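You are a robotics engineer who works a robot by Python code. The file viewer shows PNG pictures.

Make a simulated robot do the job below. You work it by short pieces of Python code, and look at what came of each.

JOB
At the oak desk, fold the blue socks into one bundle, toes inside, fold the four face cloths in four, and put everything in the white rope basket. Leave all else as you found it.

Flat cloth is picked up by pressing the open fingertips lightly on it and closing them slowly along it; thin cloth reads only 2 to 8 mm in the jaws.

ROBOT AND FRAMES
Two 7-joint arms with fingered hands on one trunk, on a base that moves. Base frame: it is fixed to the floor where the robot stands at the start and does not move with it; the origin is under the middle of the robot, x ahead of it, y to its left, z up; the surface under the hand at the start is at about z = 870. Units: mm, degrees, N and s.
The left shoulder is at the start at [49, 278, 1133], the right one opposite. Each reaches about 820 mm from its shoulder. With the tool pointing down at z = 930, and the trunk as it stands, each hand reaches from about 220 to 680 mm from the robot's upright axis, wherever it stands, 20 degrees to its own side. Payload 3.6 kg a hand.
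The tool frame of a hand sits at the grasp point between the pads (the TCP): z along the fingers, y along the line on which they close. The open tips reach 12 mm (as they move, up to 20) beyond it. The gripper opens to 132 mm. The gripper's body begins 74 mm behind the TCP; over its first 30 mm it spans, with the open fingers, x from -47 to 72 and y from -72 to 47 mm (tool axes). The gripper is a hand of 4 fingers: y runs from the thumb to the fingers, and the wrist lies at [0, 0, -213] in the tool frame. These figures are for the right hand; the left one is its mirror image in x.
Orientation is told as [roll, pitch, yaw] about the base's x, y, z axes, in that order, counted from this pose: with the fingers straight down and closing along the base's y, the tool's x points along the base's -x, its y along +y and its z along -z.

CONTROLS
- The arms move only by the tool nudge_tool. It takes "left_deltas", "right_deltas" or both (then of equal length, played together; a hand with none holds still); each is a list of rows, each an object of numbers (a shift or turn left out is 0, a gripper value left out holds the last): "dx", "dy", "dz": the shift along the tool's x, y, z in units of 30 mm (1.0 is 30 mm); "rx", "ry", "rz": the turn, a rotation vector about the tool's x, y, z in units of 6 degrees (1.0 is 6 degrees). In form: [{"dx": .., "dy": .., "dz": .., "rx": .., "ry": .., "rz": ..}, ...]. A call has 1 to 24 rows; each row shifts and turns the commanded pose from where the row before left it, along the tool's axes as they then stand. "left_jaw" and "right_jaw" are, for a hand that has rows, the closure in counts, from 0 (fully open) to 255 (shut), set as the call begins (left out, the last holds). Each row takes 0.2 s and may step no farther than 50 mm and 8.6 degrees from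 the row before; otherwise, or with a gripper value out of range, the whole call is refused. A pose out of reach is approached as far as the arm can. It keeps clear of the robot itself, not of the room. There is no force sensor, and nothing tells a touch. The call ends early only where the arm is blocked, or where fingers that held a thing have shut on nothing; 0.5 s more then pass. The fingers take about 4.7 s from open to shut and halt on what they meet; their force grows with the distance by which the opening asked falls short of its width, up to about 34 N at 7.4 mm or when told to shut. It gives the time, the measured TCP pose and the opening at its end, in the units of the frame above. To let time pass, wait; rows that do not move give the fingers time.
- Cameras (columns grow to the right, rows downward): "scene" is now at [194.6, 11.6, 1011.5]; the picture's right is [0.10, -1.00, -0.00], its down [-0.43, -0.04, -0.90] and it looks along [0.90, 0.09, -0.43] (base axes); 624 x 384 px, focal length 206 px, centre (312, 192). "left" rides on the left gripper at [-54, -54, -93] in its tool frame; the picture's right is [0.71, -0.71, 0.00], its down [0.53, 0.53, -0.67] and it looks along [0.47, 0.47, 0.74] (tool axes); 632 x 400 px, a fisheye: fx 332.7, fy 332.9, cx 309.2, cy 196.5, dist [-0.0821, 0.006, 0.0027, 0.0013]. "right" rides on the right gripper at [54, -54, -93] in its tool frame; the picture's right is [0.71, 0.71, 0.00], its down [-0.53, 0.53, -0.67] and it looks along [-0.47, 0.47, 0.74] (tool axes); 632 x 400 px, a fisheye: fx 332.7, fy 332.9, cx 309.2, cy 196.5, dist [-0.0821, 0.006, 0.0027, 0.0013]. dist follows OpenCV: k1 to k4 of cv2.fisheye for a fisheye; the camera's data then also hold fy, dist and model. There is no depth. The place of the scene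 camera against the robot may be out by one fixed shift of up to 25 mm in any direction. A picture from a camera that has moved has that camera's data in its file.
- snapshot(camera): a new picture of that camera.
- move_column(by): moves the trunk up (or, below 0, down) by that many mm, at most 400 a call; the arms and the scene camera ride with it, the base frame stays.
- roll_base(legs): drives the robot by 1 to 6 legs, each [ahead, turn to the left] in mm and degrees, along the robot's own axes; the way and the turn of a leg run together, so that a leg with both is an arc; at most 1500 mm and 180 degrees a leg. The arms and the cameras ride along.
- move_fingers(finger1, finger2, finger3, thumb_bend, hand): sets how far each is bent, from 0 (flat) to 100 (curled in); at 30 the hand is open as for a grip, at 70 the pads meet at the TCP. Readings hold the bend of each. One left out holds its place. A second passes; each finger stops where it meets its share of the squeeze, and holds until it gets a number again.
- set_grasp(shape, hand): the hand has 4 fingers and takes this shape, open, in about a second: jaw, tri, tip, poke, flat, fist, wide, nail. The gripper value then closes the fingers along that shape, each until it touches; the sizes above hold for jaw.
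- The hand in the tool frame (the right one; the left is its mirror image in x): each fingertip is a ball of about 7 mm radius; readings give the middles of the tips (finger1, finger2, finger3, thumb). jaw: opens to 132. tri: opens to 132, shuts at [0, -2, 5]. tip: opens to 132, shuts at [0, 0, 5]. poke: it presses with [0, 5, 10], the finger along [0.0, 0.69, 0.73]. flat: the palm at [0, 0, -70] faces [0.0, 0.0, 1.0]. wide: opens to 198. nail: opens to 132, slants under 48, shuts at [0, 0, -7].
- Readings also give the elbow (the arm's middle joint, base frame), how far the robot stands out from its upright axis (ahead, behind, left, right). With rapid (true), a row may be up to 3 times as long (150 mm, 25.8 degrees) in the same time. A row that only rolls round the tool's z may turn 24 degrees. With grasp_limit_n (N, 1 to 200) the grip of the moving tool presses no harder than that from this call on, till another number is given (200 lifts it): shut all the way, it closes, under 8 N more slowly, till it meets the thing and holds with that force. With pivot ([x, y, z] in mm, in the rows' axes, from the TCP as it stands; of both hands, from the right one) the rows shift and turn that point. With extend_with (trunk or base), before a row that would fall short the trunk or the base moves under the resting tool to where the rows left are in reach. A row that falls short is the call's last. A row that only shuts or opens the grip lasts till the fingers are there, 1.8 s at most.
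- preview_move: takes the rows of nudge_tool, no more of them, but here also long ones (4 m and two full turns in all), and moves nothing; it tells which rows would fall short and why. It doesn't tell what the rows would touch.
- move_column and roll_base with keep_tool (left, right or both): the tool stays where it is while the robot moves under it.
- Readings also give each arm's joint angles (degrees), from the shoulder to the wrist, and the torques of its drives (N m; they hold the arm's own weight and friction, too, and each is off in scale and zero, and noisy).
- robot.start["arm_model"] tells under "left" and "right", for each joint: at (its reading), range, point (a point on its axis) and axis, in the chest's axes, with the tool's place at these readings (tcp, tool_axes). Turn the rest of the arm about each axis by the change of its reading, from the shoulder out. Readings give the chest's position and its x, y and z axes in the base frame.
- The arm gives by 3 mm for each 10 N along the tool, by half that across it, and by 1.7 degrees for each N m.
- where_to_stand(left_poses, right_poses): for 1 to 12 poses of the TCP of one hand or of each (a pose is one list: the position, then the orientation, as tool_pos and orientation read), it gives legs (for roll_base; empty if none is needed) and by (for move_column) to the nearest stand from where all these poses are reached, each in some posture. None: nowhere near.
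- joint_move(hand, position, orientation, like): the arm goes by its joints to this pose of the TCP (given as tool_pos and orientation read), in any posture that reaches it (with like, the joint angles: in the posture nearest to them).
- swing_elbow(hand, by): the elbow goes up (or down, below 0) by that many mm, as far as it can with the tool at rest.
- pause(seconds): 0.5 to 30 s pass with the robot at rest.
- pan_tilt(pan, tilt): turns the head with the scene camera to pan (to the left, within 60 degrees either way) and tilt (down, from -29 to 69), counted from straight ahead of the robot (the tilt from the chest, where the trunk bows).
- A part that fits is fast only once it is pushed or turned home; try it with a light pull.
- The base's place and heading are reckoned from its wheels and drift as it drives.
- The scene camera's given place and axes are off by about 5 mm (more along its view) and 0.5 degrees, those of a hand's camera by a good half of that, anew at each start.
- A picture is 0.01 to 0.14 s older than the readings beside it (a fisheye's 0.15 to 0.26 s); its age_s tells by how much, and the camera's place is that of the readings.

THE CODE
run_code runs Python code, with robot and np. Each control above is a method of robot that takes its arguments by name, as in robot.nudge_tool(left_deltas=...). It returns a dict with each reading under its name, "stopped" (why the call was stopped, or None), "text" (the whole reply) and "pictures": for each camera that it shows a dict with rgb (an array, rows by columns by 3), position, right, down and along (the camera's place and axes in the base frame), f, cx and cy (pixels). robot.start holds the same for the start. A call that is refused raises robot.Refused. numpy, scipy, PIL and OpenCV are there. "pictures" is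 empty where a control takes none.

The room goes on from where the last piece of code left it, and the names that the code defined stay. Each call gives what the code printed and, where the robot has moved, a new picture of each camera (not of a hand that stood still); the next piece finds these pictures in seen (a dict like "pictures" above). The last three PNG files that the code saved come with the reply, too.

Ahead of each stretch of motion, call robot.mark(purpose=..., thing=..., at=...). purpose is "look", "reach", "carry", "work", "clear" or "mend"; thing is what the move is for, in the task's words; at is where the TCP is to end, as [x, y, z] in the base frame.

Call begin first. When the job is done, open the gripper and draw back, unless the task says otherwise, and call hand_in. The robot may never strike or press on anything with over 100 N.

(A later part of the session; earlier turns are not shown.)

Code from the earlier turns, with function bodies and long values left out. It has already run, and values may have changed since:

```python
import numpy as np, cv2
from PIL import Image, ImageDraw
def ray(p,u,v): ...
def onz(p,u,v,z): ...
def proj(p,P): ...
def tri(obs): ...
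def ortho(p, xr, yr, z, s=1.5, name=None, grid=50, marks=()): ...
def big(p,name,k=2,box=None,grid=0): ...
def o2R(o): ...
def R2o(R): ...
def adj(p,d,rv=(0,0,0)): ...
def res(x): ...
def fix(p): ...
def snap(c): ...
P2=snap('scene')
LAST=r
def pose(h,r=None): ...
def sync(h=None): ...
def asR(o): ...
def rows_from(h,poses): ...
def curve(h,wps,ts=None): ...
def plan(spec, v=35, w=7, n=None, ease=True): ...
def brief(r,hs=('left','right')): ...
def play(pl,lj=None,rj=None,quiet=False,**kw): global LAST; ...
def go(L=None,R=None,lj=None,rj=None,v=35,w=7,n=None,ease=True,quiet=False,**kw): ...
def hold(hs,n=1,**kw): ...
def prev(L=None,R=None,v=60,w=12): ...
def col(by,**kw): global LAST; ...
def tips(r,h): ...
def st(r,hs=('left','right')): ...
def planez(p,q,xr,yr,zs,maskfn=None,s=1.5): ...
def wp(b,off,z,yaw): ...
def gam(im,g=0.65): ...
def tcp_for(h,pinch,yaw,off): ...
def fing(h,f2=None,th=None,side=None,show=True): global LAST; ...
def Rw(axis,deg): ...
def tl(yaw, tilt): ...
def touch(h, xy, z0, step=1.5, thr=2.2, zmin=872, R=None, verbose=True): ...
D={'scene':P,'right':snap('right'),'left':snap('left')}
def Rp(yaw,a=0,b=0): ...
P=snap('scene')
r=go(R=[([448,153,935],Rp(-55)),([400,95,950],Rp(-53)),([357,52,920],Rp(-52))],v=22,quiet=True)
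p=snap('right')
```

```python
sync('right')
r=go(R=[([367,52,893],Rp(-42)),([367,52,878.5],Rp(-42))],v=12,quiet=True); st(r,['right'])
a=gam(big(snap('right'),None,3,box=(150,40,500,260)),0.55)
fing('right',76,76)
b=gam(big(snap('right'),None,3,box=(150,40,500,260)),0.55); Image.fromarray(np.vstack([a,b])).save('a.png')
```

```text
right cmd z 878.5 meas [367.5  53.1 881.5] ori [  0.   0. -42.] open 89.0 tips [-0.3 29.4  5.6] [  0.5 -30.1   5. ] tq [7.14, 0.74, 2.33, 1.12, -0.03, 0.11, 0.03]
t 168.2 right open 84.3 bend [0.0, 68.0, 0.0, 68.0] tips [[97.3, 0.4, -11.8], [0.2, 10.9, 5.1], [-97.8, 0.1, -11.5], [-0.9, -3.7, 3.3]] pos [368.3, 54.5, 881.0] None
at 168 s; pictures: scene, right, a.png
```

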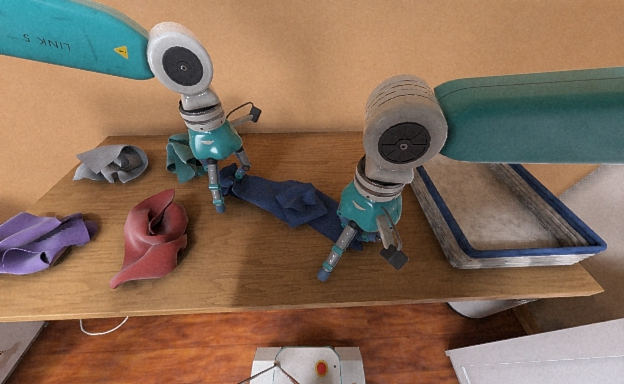

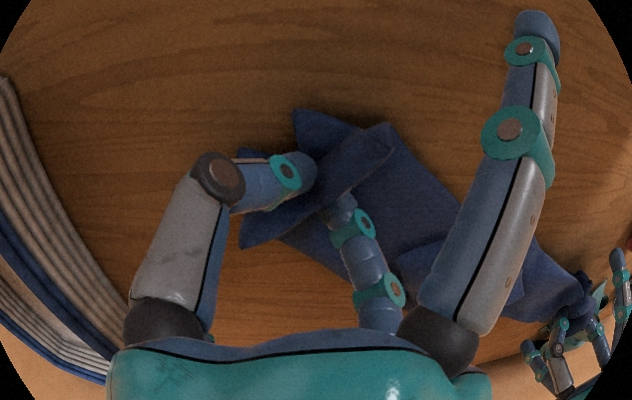

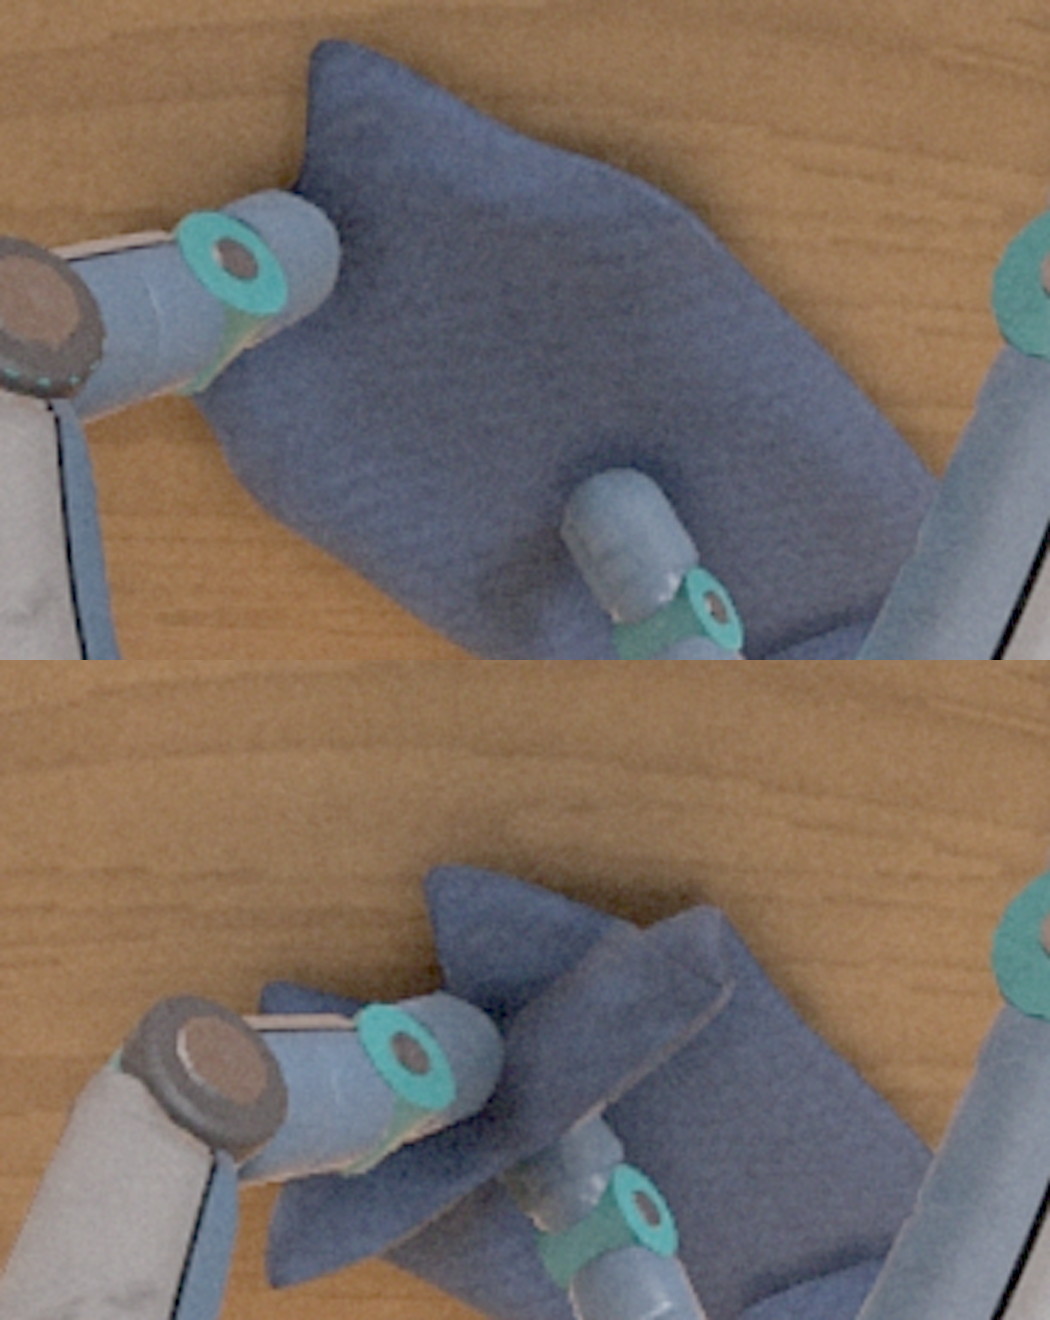

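```python
robot.mark(purpose='work',thing='fold the toe of the lower sock in',at=[446,156,903])
Rr=[([372,60,908],Rp(-42)),([400,100,945],Rp(-42,4)),([432,140,935],Rp(-42,10)),([448,158,903],Rp(-42,12))]
prev(R=Rr)
r=go(R=Rr,v=15,quiet=True); st(r,['right'])
```

```text
every row is in reach
right fingertips at the last pose, as now bent (base frame): [[377.0, 226.0, 914.0], [454.0, 166.0, 896.0], [523.0, 95.0, 914.0], [446.0, 156.0, 901.0]]
  right cmd z 903.0 meas [447.2 158.7 902.6] ori [-11.8   0.1 -41.7] open 84.5 tips [ 0.2 10.9  5.1] [-0.4 -3.9  2.5] tq [12.44, -0.33, 3.25, 1.78, 0.01, -0.15, 0.07]
at 172 s; pictures: scene, right
```

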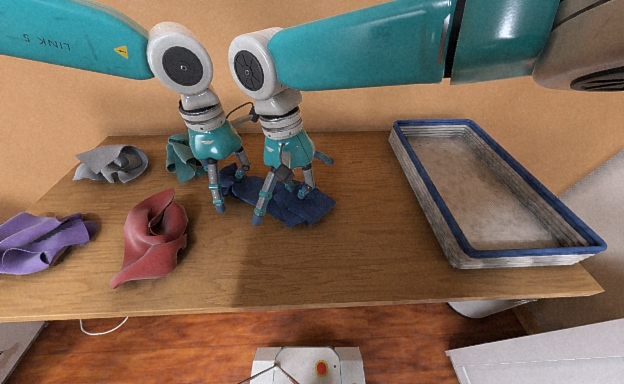

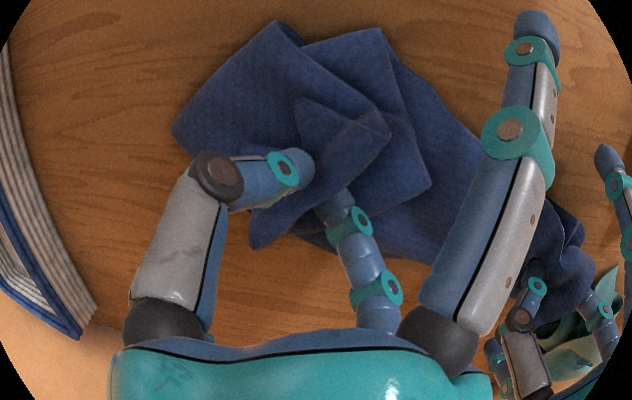

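```python
robot.mark(purpose='clear',thing='the toe of the lower sock',at=[420,-20,1040])
fing('right',56,64)
r=go(R=[([452,162,940],Rp(-42,10)),([435,90,1000],Rp(-25,4)),([420,-10,1030],Rp(0,0))],v=28,quiet=True)
P=snap('scene'); p=snap('right')
a=gam(ortho(P,(350,560),(60,340),885,3,None,grid=20),0.55); b=gam(big(p,None,3,box=(250,100,480,310)),0.55)
Image.fromarray(np.hstack([a,b])).save('a.png')
```

```text
t 172.5 right open 86.1 bend [0.0, 56.0, 0.0, 64.0] tips [[97.3, 0.4, -11.8], [0.4, 29.2, 4.8], [-97.8, 0.1, -11.5], [0.3, -16.5, 4.7]] pos [447.4, 158.5, 902.7] None
at 175 s; pictures: scene, right, a.png
```

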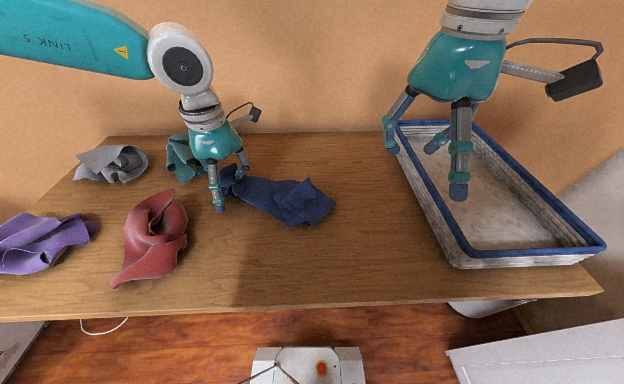

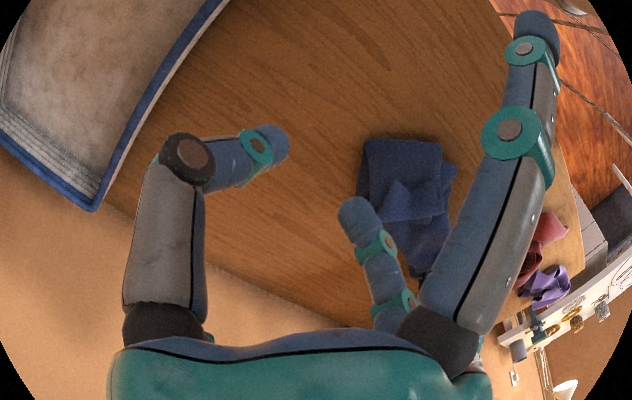

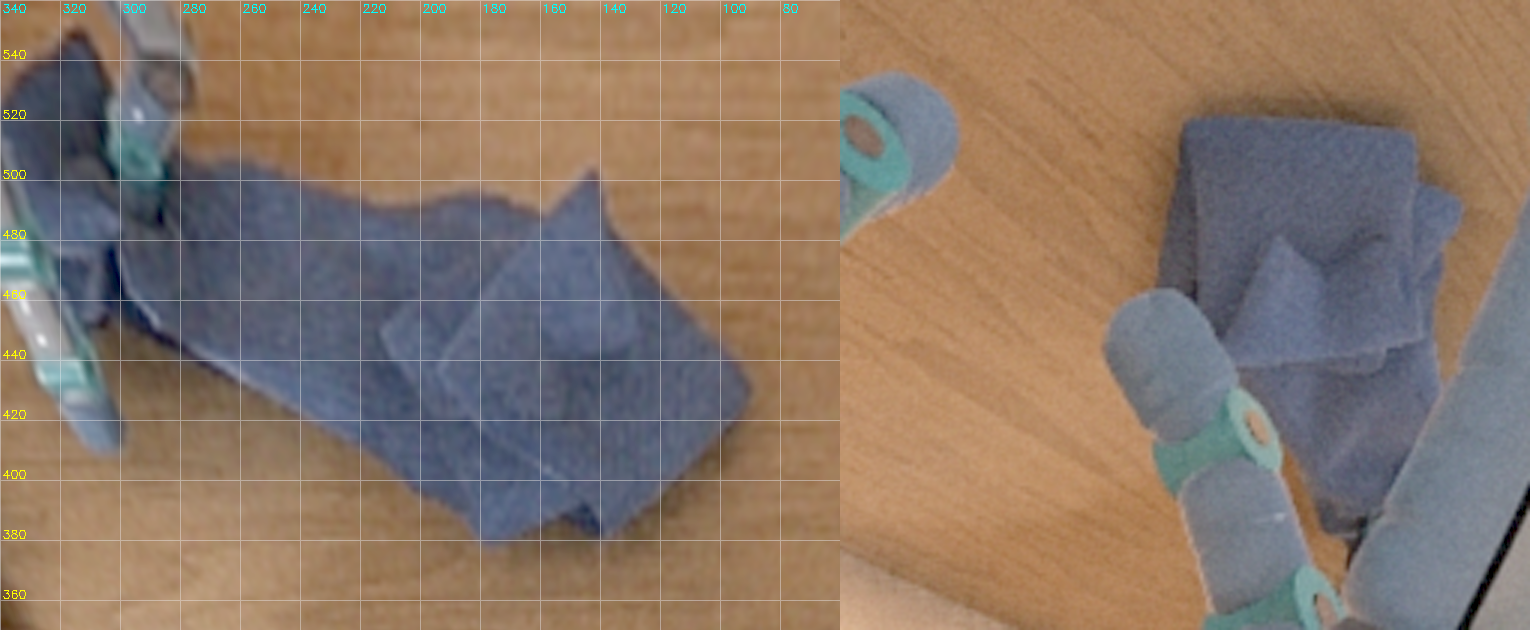

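```python
sync()
robot.mark(purpose='work',thing='fold the cuffs over the toes',at=[416,122,912])
Lw=[([486,280,945],Rp(-5,0)),([470,210,982],Rp(-18,-8)),([438,152,960],Rp(-31,-20)),([416,122,914],Rp(-36,-28))]
Rr=[[420,-70,1045,0,0,0],[420,-130,1060,0,0,0],[420,-170,1065,0,0,0],[420,-185,1065,0,0,0]]
prev(L=Lw,R=Rr)
r=go(L=Lw,R=Rr,v=17)
P=snap('scene'); Image.fromarray(gam(big(P,None,6,box=(230,120,410,260)),0.55)).save('a.png')
```

```text
left hand would fall short: row 4 (row 4: the arm would meet the robot's body; short by 10.0 mm and 2.0 degrees; the last pose is in reach with the trunk moved by -50.0 mm; with extend_with the robot looks for a place from which the rows are in reach)
left fingertips at the last pose, as now bent (base frame): [[478.0, 80.0, 911.0], [421.0, 128.0, 913.0], [357.0, 168.0, 911.0], [412.0, 117.0, 907.0]]
right fingertips at the last pose, as now bent (base frame): [[322.0, -185.0, 1076.0], [420.0, -155.0, 1060.0], [518.0, -186.0, 1076.0], [420.0, -202.0, 1060.0]]
t=179.4 stopped=None
 left pos [419.3 126.2 924.7] ori [ 26.5  -0.2 -35. ] open 5.4 | cmd-meas [ -3.3  -4.2 -10.7] | q [  75.   -7.  -99.   64. -116.   86.  -31.]
 right pos [ 419.4 -184.6 1065.2] ori [ 0.3  0.2 -0.2] open 86.1 | cmd-meas [ 0.6 -0.4 -0.2] | q [ 50.  73. -58. 116.  80. -82. -37.]
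at 180 s; pictures: scene, right, left, a.png
```

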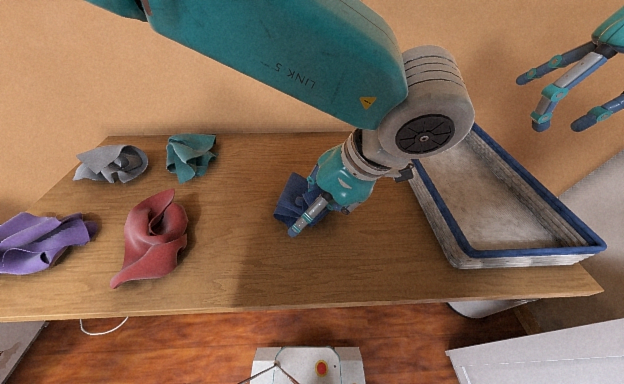

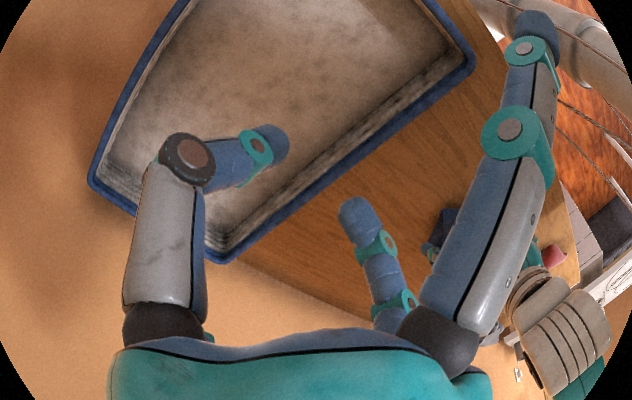

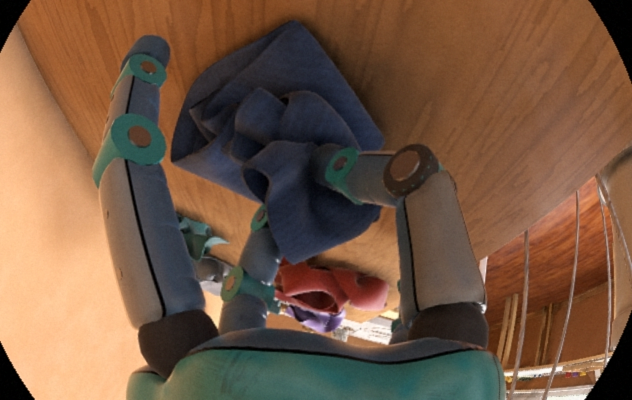

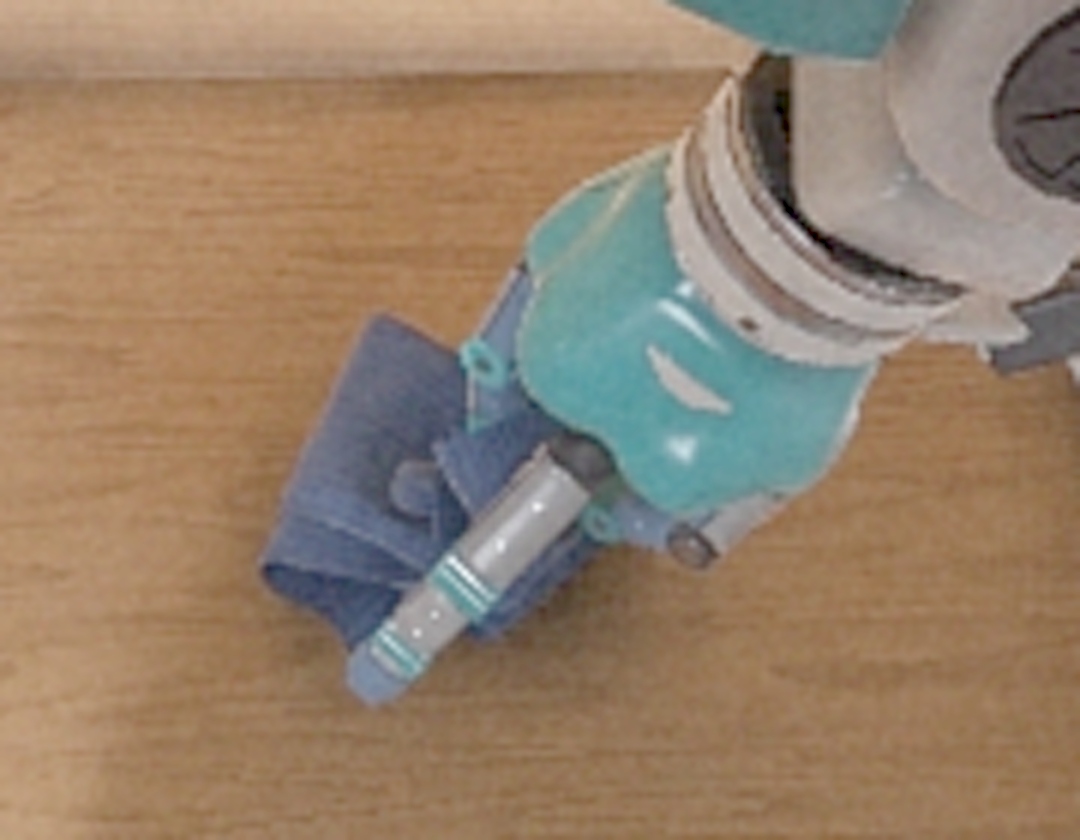

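```python
sync()
def check(spec):
    pl=plan(spec,v=70,w=12,ease=False) if False else None
    C={h:curve(h,wp) for h,wp in spec.items()}
    a={h+'_deltas':rows_from(h,list(zip(P[1:],Q[1:]))) for h,(P,Q) in C.items()}
    r=robot.preview_move(**a)
    if 'fall short' in r['text']: raise RuntimeError(r['text'])
def go(L=None,R=None,lj=None,rj=None,v=35,w=7,n=None,ease=True,quiet=False,chk=True,**kw):
    spec={}
    if L is not None: spec['left']=L
    if R is not None: spec['right']=R
    if chk: check(spec)
    return play(plan(spec,v,w,n,ease),lj,rj,quiet,**kw)
r=go(L=[([416,122,910],Rp(-35,-18))],v=8,quiet=True); st(r,['left'])
robot.mark(purpose='clear',thing='the cuffs of the socks',at=[440,300,1030])
fing('left',64,54,0)
r=go(L=[([408,110,925],Rp(-35,-14)),([410,120,965],Rp(-35,-6)),([420,230,1010],Rp(-50,0)),([430,290,1020],Rp(-60,0))],v=22,quiet=True)
P=snap('scene'); p=snap('left')
a=gam(big(P,None,7,box=(255,150,355,240)),0.55); b=gam(big(snap('right'),None,5,box=(380,170,506,296)),0.55)
Image.fromarray(np.hstack([a,b])).save('a.png')
```

```text
left cmd z 910.0 meas [416.3 122.4 910.1] ori [ 18.1   0.  -34.9] open 5.4 tips [0.4 5.  5.8] [-0.6 -9.9  3. ] tq [11.11, 1.11, 4.39, 0.39, -0.17, 0.06, -0.05]
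t 182.8 left open 90.0 bend [0.0, 64.0, 2.0, 54.0] tips [[-97.6, -0.6, -11.0], [0.3, 16.8, 5.4], [96.8, 0.0, -10.1], [-0.6, -33.3, 4.9]] pos [416.0, 122.2, 910.1] None
at 186 s; pictures: scene, left, a.png
```

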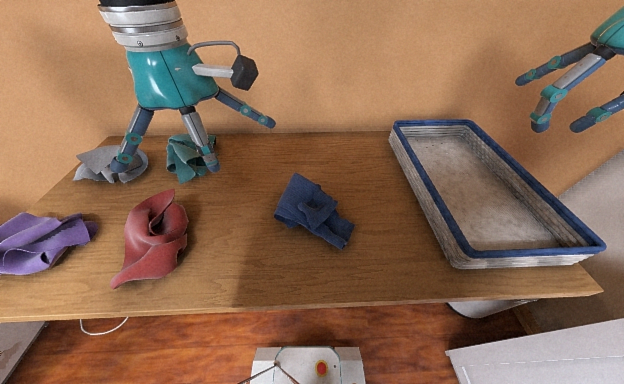

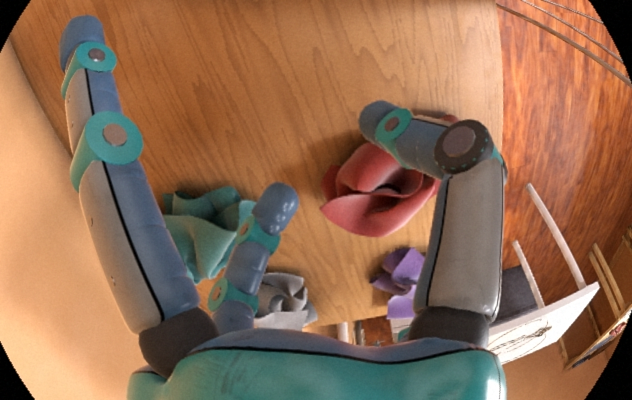

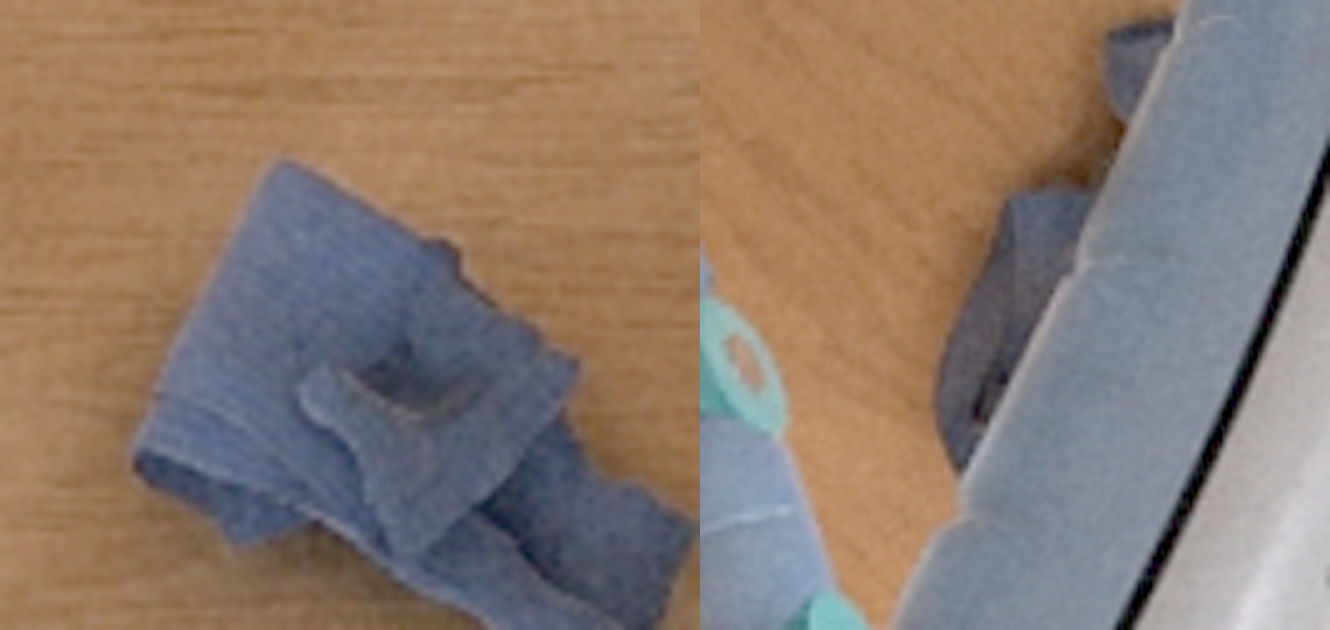

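```python
Image.fromarray(gam(ortho(P,(320,520),(30,250),880,4.5,None,grid=20),0.55)).save('a.png')
```

```text
at 186 s; pictures: a.png
```

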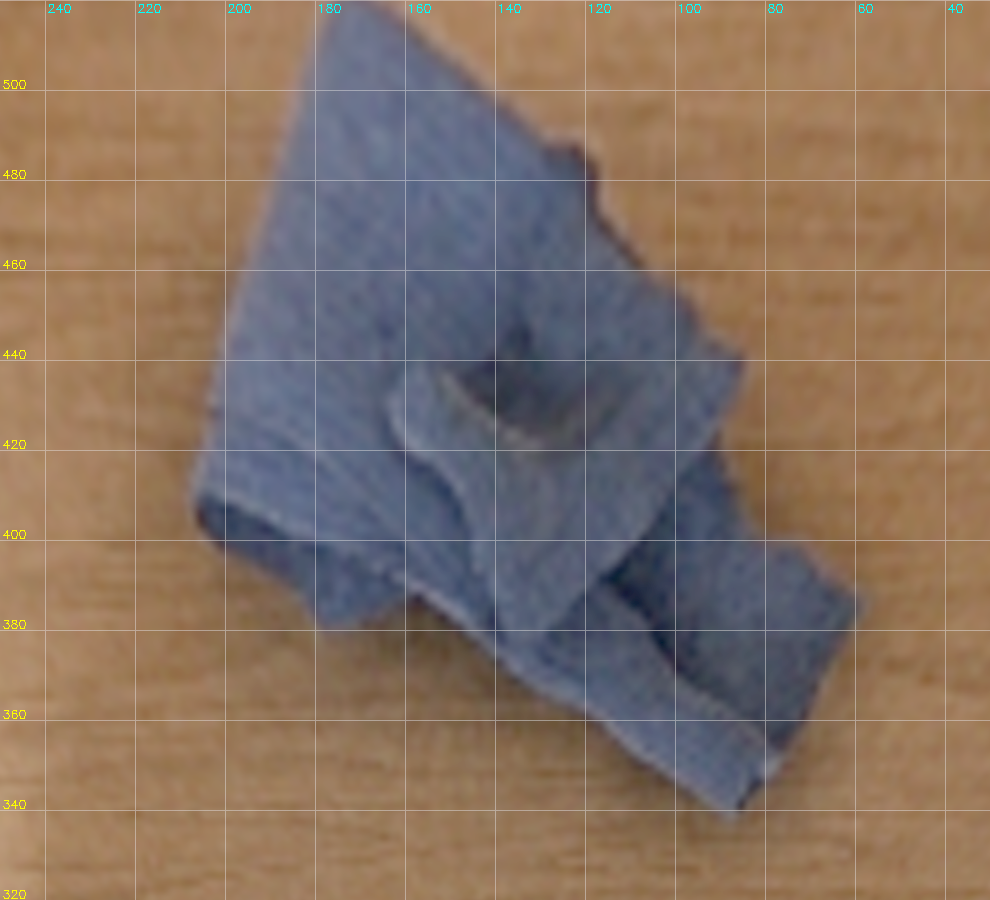

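```python
p=snap('right')
ims=[]
for z in (925,):
    ims+= [ortho(P,(280,720),(-330,-30),z,1.4,None,grid=50),ortho(p,(280,720),(-330,-30),z,1.4,None,grid=50),ortho(P2,(280,720),(-330,-30),z,1.4,None,grid=50)]
Image.fromarray(np.hstack(ims)).save('a.png')
ims=[ortho(q,(280,720),(-330,-30),874,1.4,None,grid=50) for q in (P,p,D['right'])]
Image.fromarray(np.hstack(ims)).save('b.png')
```

```text
at 186 s; pictures: a.png, b.png
```

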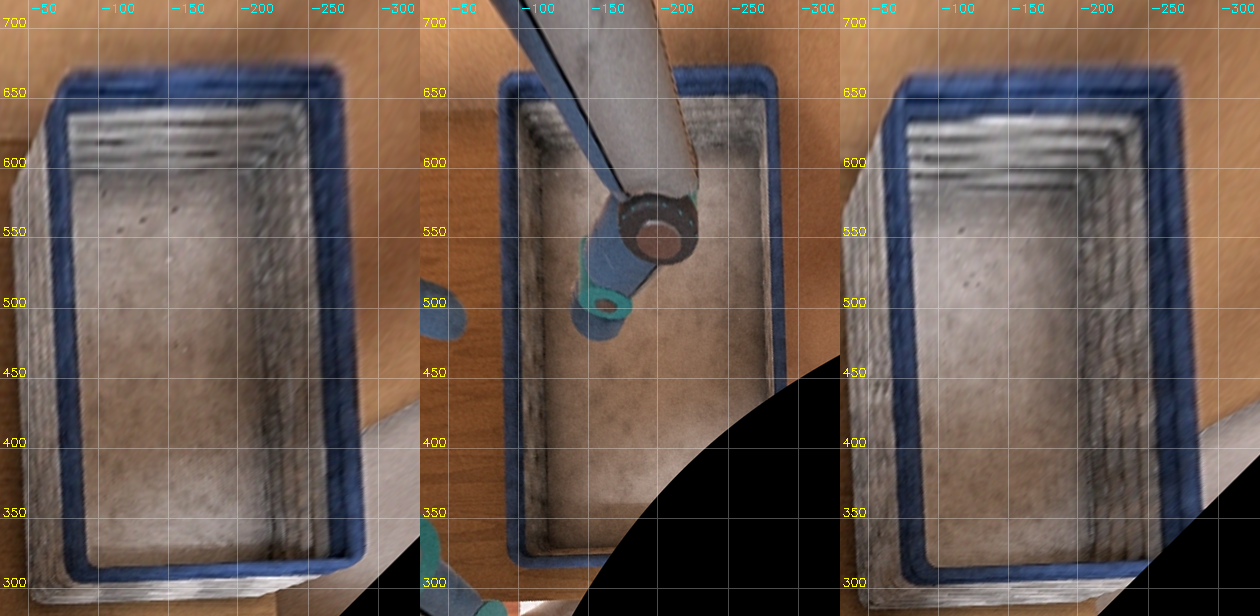

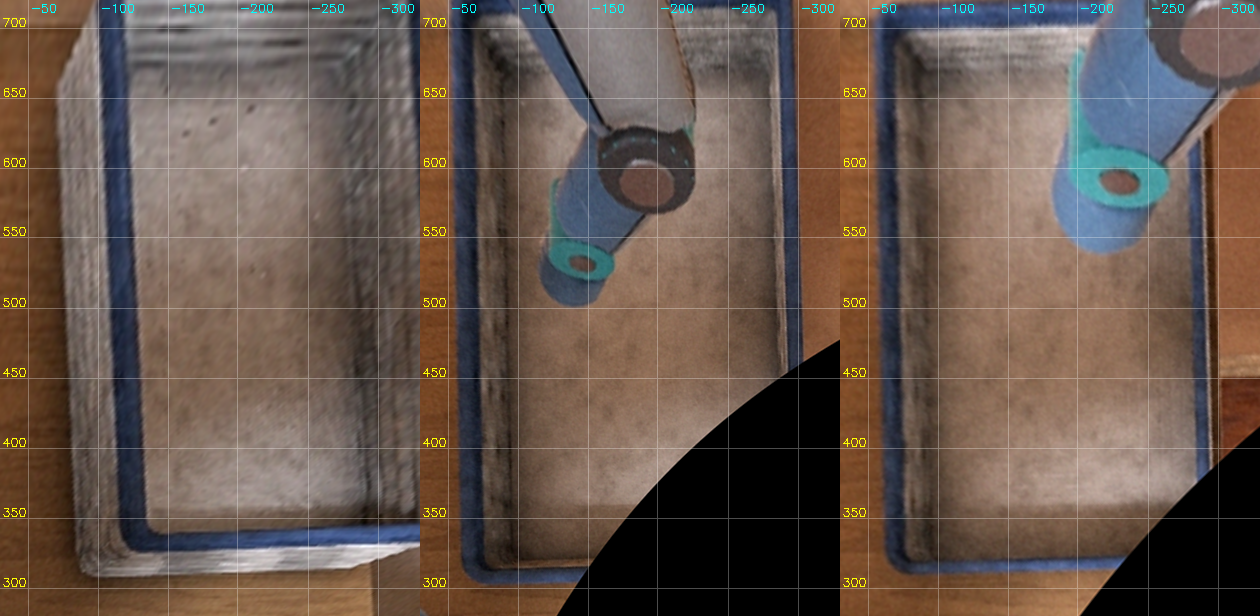

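```python
robot.mark(purpose='reach',thing='the sock bundle',at=[435,151,893])
r=go(R=[([425,0,1030],Rp(-15)),([434,135,985],Rp(-33)),([435,151,945],Rp(-35))],L=[([430,320,1030],Rp(-60)),([430,380,1050],Rp(-60)),([430,400,1055],Rp(-60))],rj=150,v=32)
p=snap('right'); Image.fromarray(gam(ortho(p,(330,530),(40,260),892,4,None,grid=20,marks=list(tips(LAST,'right'))),0.55)).save('a.png')
```

```text
t=190.0 stopped=None
 left pos [ 430.5  399.8 1054.9] ori [ -0.2   0.2 -59.9] open 90.0 | cmd-meas [-0.5  0.2  0.1] | q [ 71.  63. -83. 115. -98.  74. -82.]
 right pos [436.3 151.  943.4] ori [ -0.1  -0.3 -35.2] open 53.9 | cmd-meas [-1.3 -0.   1.6] | q [ 58.  11. -72.  78.  58. -86.  20.]
at 190 s; pictures: scene, right, left, a.png
```

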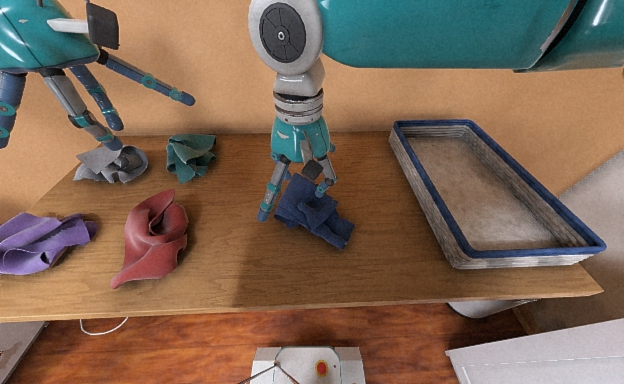

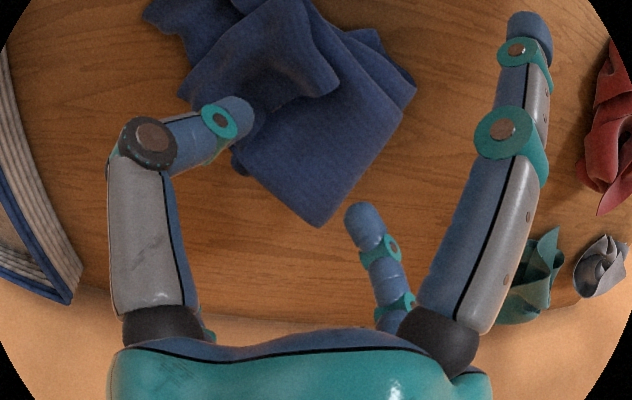

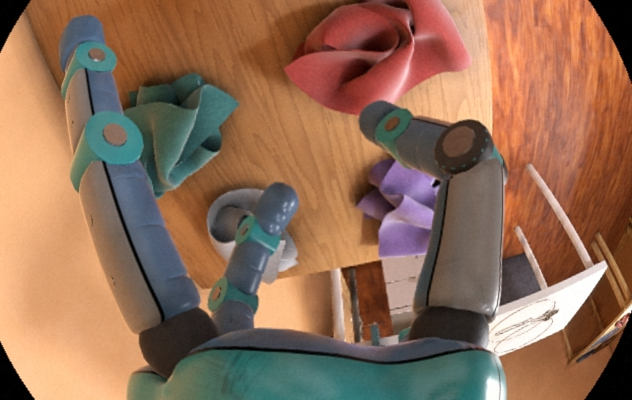

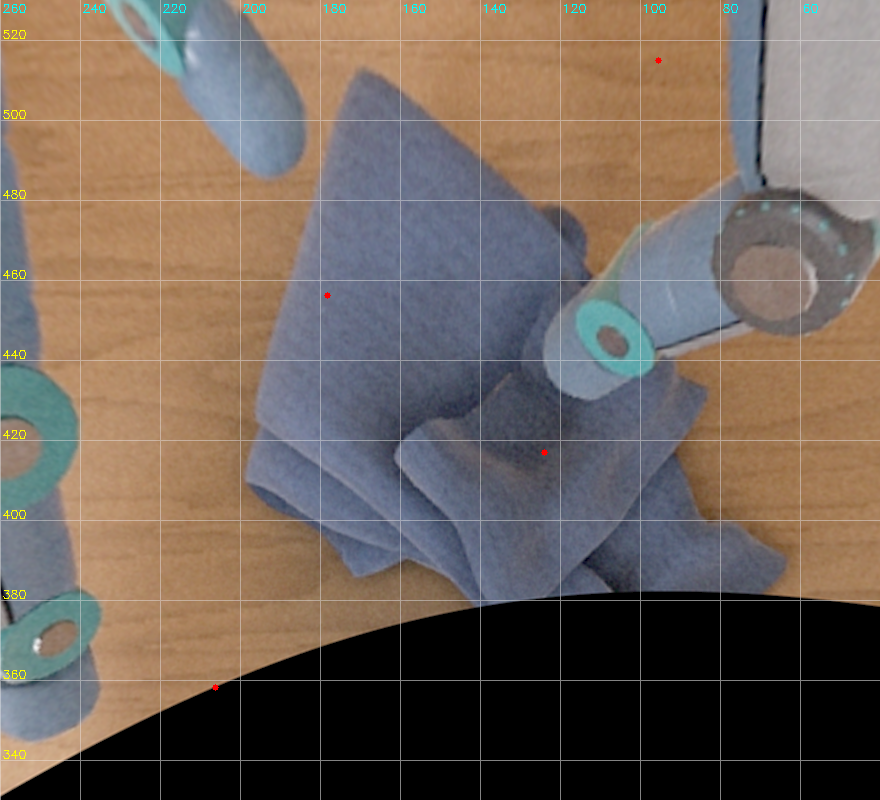

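```python
sync('right')
r=go(R=[([433,146,910],Rp(-35)),([433,146,886],Rp(-35))],v=10,quiet=True); st(r,['right'])
if r['right_tool_pos'][2]-886<2: r=touch('right',[433,146],883.5,step=2,thr=2,zmin=878)
fing('right',76,76,0)
```

```text
right cmd z 886.0 meas [433.1 146.8 890.2] ori [  0.4  -0.1 -34.7] open 54.6 tips [-0.4 32.9  3.7] [  0.3 -33.3   4.9] tq [7.66, 0.47, 1.87, 0.8, -0.02, -0.01, 0.05]
t 193.1 right open 84.5 bend [0.0, 58.0, 0.0, 68.0] tips [[98.3, -0.2, -11.1], [-0.1, 26.0, 8.4], [-97.9, -0.1, -11.2], [-0.1, -5.8, 3.4]] pos [434.1, 148.7, 892.1] None
at 193 s; pictures: scene, right
```

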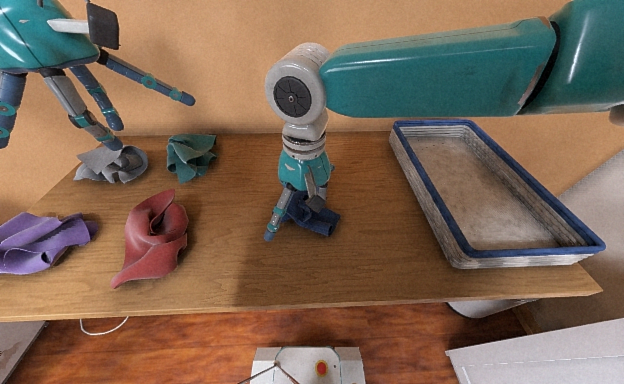

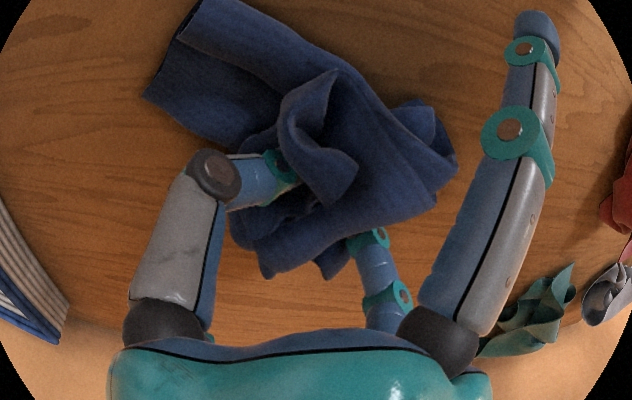

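```python
robot.mark(purpose='carry',thing='the sock bundle to the basket',at=[380,-195,905])
r=go(R=[([432,143,940],Rp(-35)),([410,40,1015],Rp(-20)),([384,-130,1015],Rp(-5))],v=26,quiet=True); st(r,['right'])
P=snap('scene'); Image.fromarray(gam(big(P,None,5,box=(420,80,624,290)),0.55)).save('a.png')
```

```text
right cmd z 1015.0 meas [ 383.9 -130.6 1014.9] ori [ 0.2  0.1 -5. ] open 84.8 tips [-0.1 18.2  8.4] [-0.4 -6.4  4.6] tq [9.36, 5.4, 5.12, 1.1, 0.03, -0.15, 0.08]
at 198 s; pictures: scene, right, a.png
```

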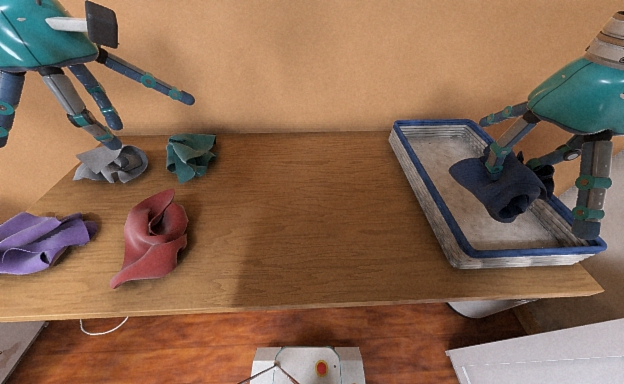

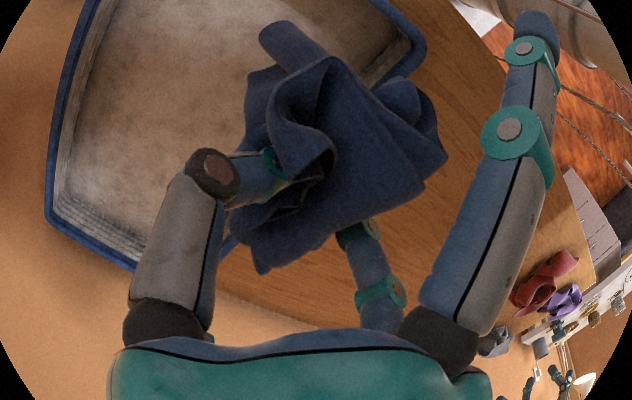

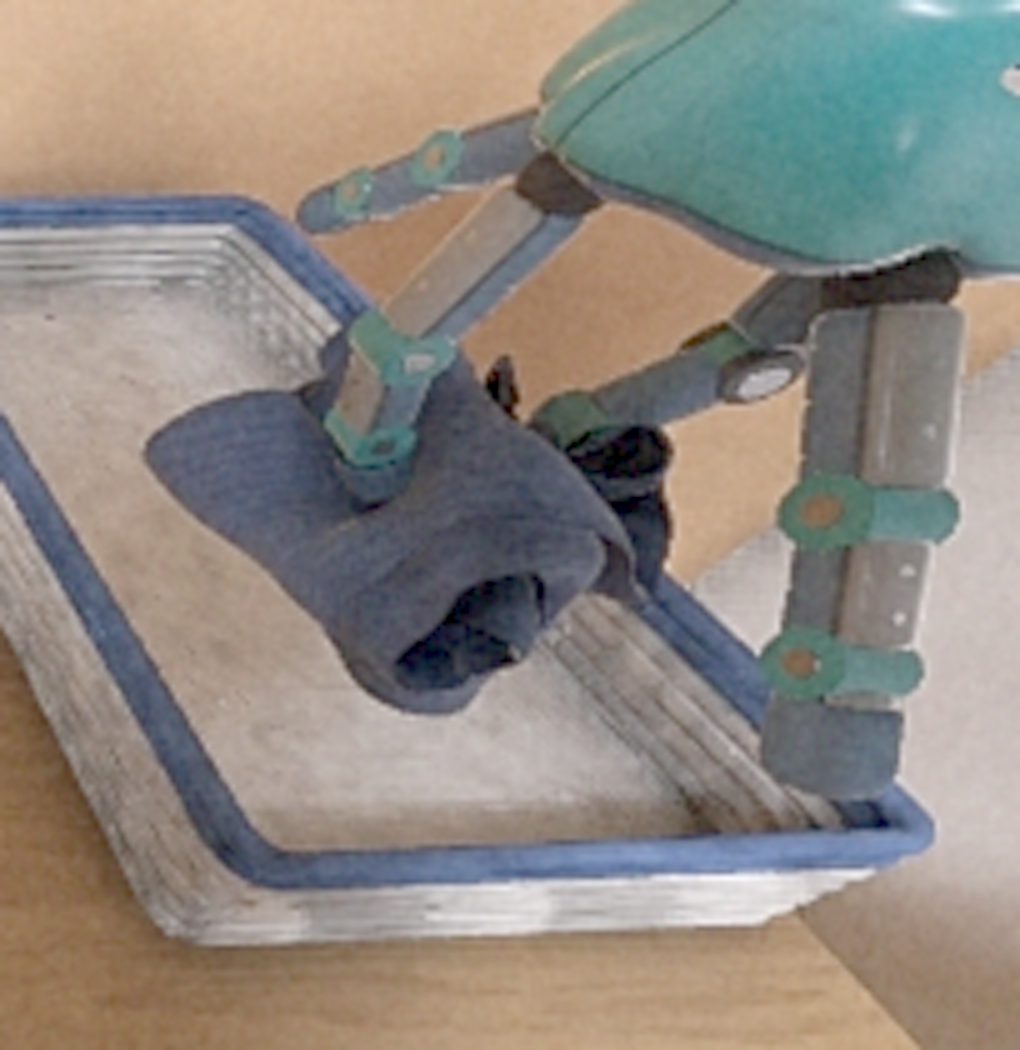

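```python
r=go(R=[([386,-148,985],Rp(0)),([386,-155,945],Rp(2)),([386,-190,915],Rp(2)),([386,-205,899],Rp(2))],v=14,quiet=True); st(r,['right'])
Image.fromarray(gam(big(snap('right'),None,3,box=(130,0,500,300)),0.55)).save('a.png')
```

```text
right cmd z 899.0 meas [ 386.8 -201.7  903.2] ori [ 0.6 -0.2  2.1] open 84.8 tips [-0.4 18.6  6.9] [-0.4 -6.4  4.6] tq [4.84, 8.84, 1.42, -1.69, -0.82, -0.95, -0.01]
at 203 s; pictures: scene, right, a.png
```

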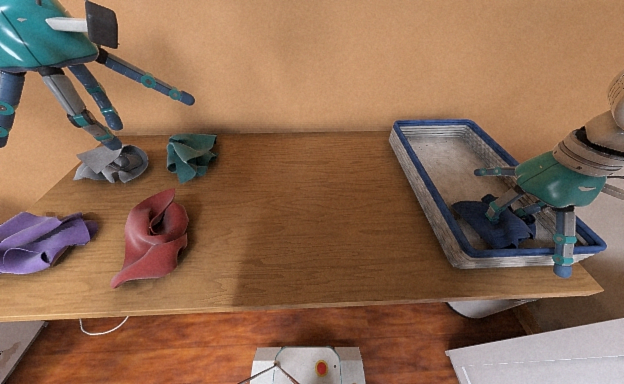

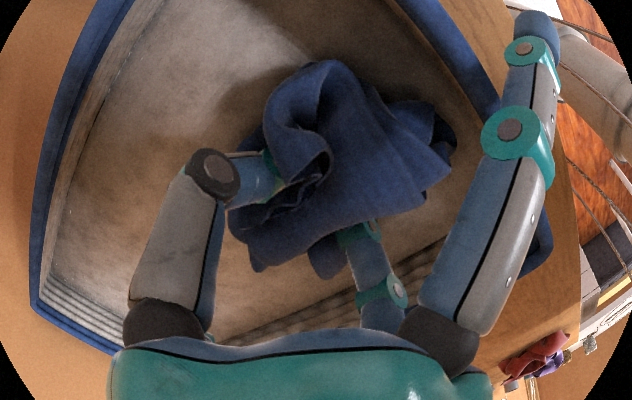

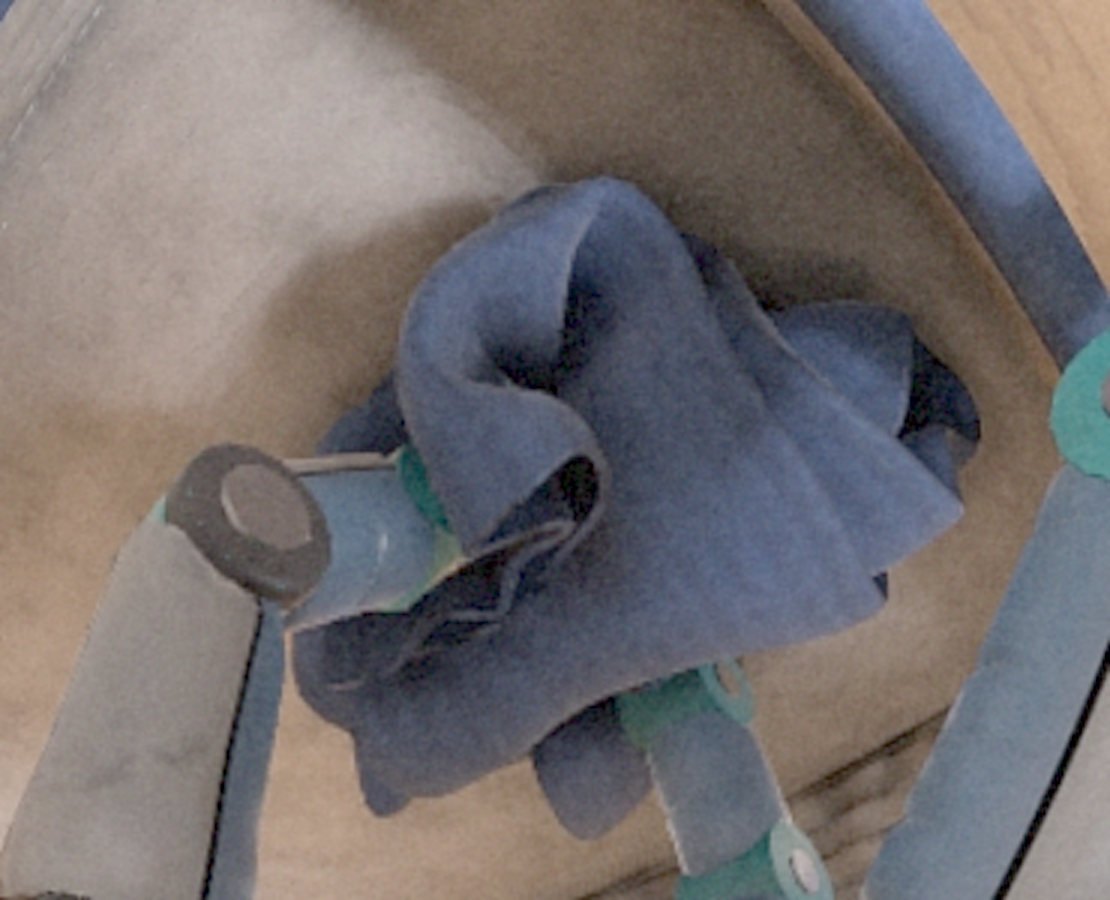

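```python
robot.mark(purpose='clear',thing='the sock bundle',at=[400,-170,1030])
r=go(R=[([386,-202,906],Rp(2))],quiet=True); st(r,['right'])
fing('right',50,52)
r=go(R=[([387,-202,950],Rp(2)),([395,-190,985],Rp(5))],v=20,quiet=True)
P=snap('scene'); p=snap('right')
Image.fromarray(gam(big(P,None,7,box=(430,170,600,280)),0.55)).save('a.png')
Image.fromarray(gam(big(p,None,4,box=(220,0,500,220)),0.5)).save('b.png')
```

```text
right cmd z 906.0 meas [ 386.3 -201.8  906.6] ori [ 0.3 -0.1  2. ] open 84.8 tips [ 0.  18.1  7.7] [-0.4 -6.4  4.6] tq [7.55, 6.66, 3.23, 0.19, -0.35, -0.5, 0.07]
t 205.2 right open 91.2 bend [0.0, 51.0, 0.0, 52.0] tips [[98.3, -0.2, -11.1], [0.8, 39.5, 5.3], [-97.9, -0.1, -11.2], [-0.6, -36.5, 5.9]] pos [386.0, -202.3, 905.3] None
at 207 s; pictures: scene, right, a.png, b.png
```

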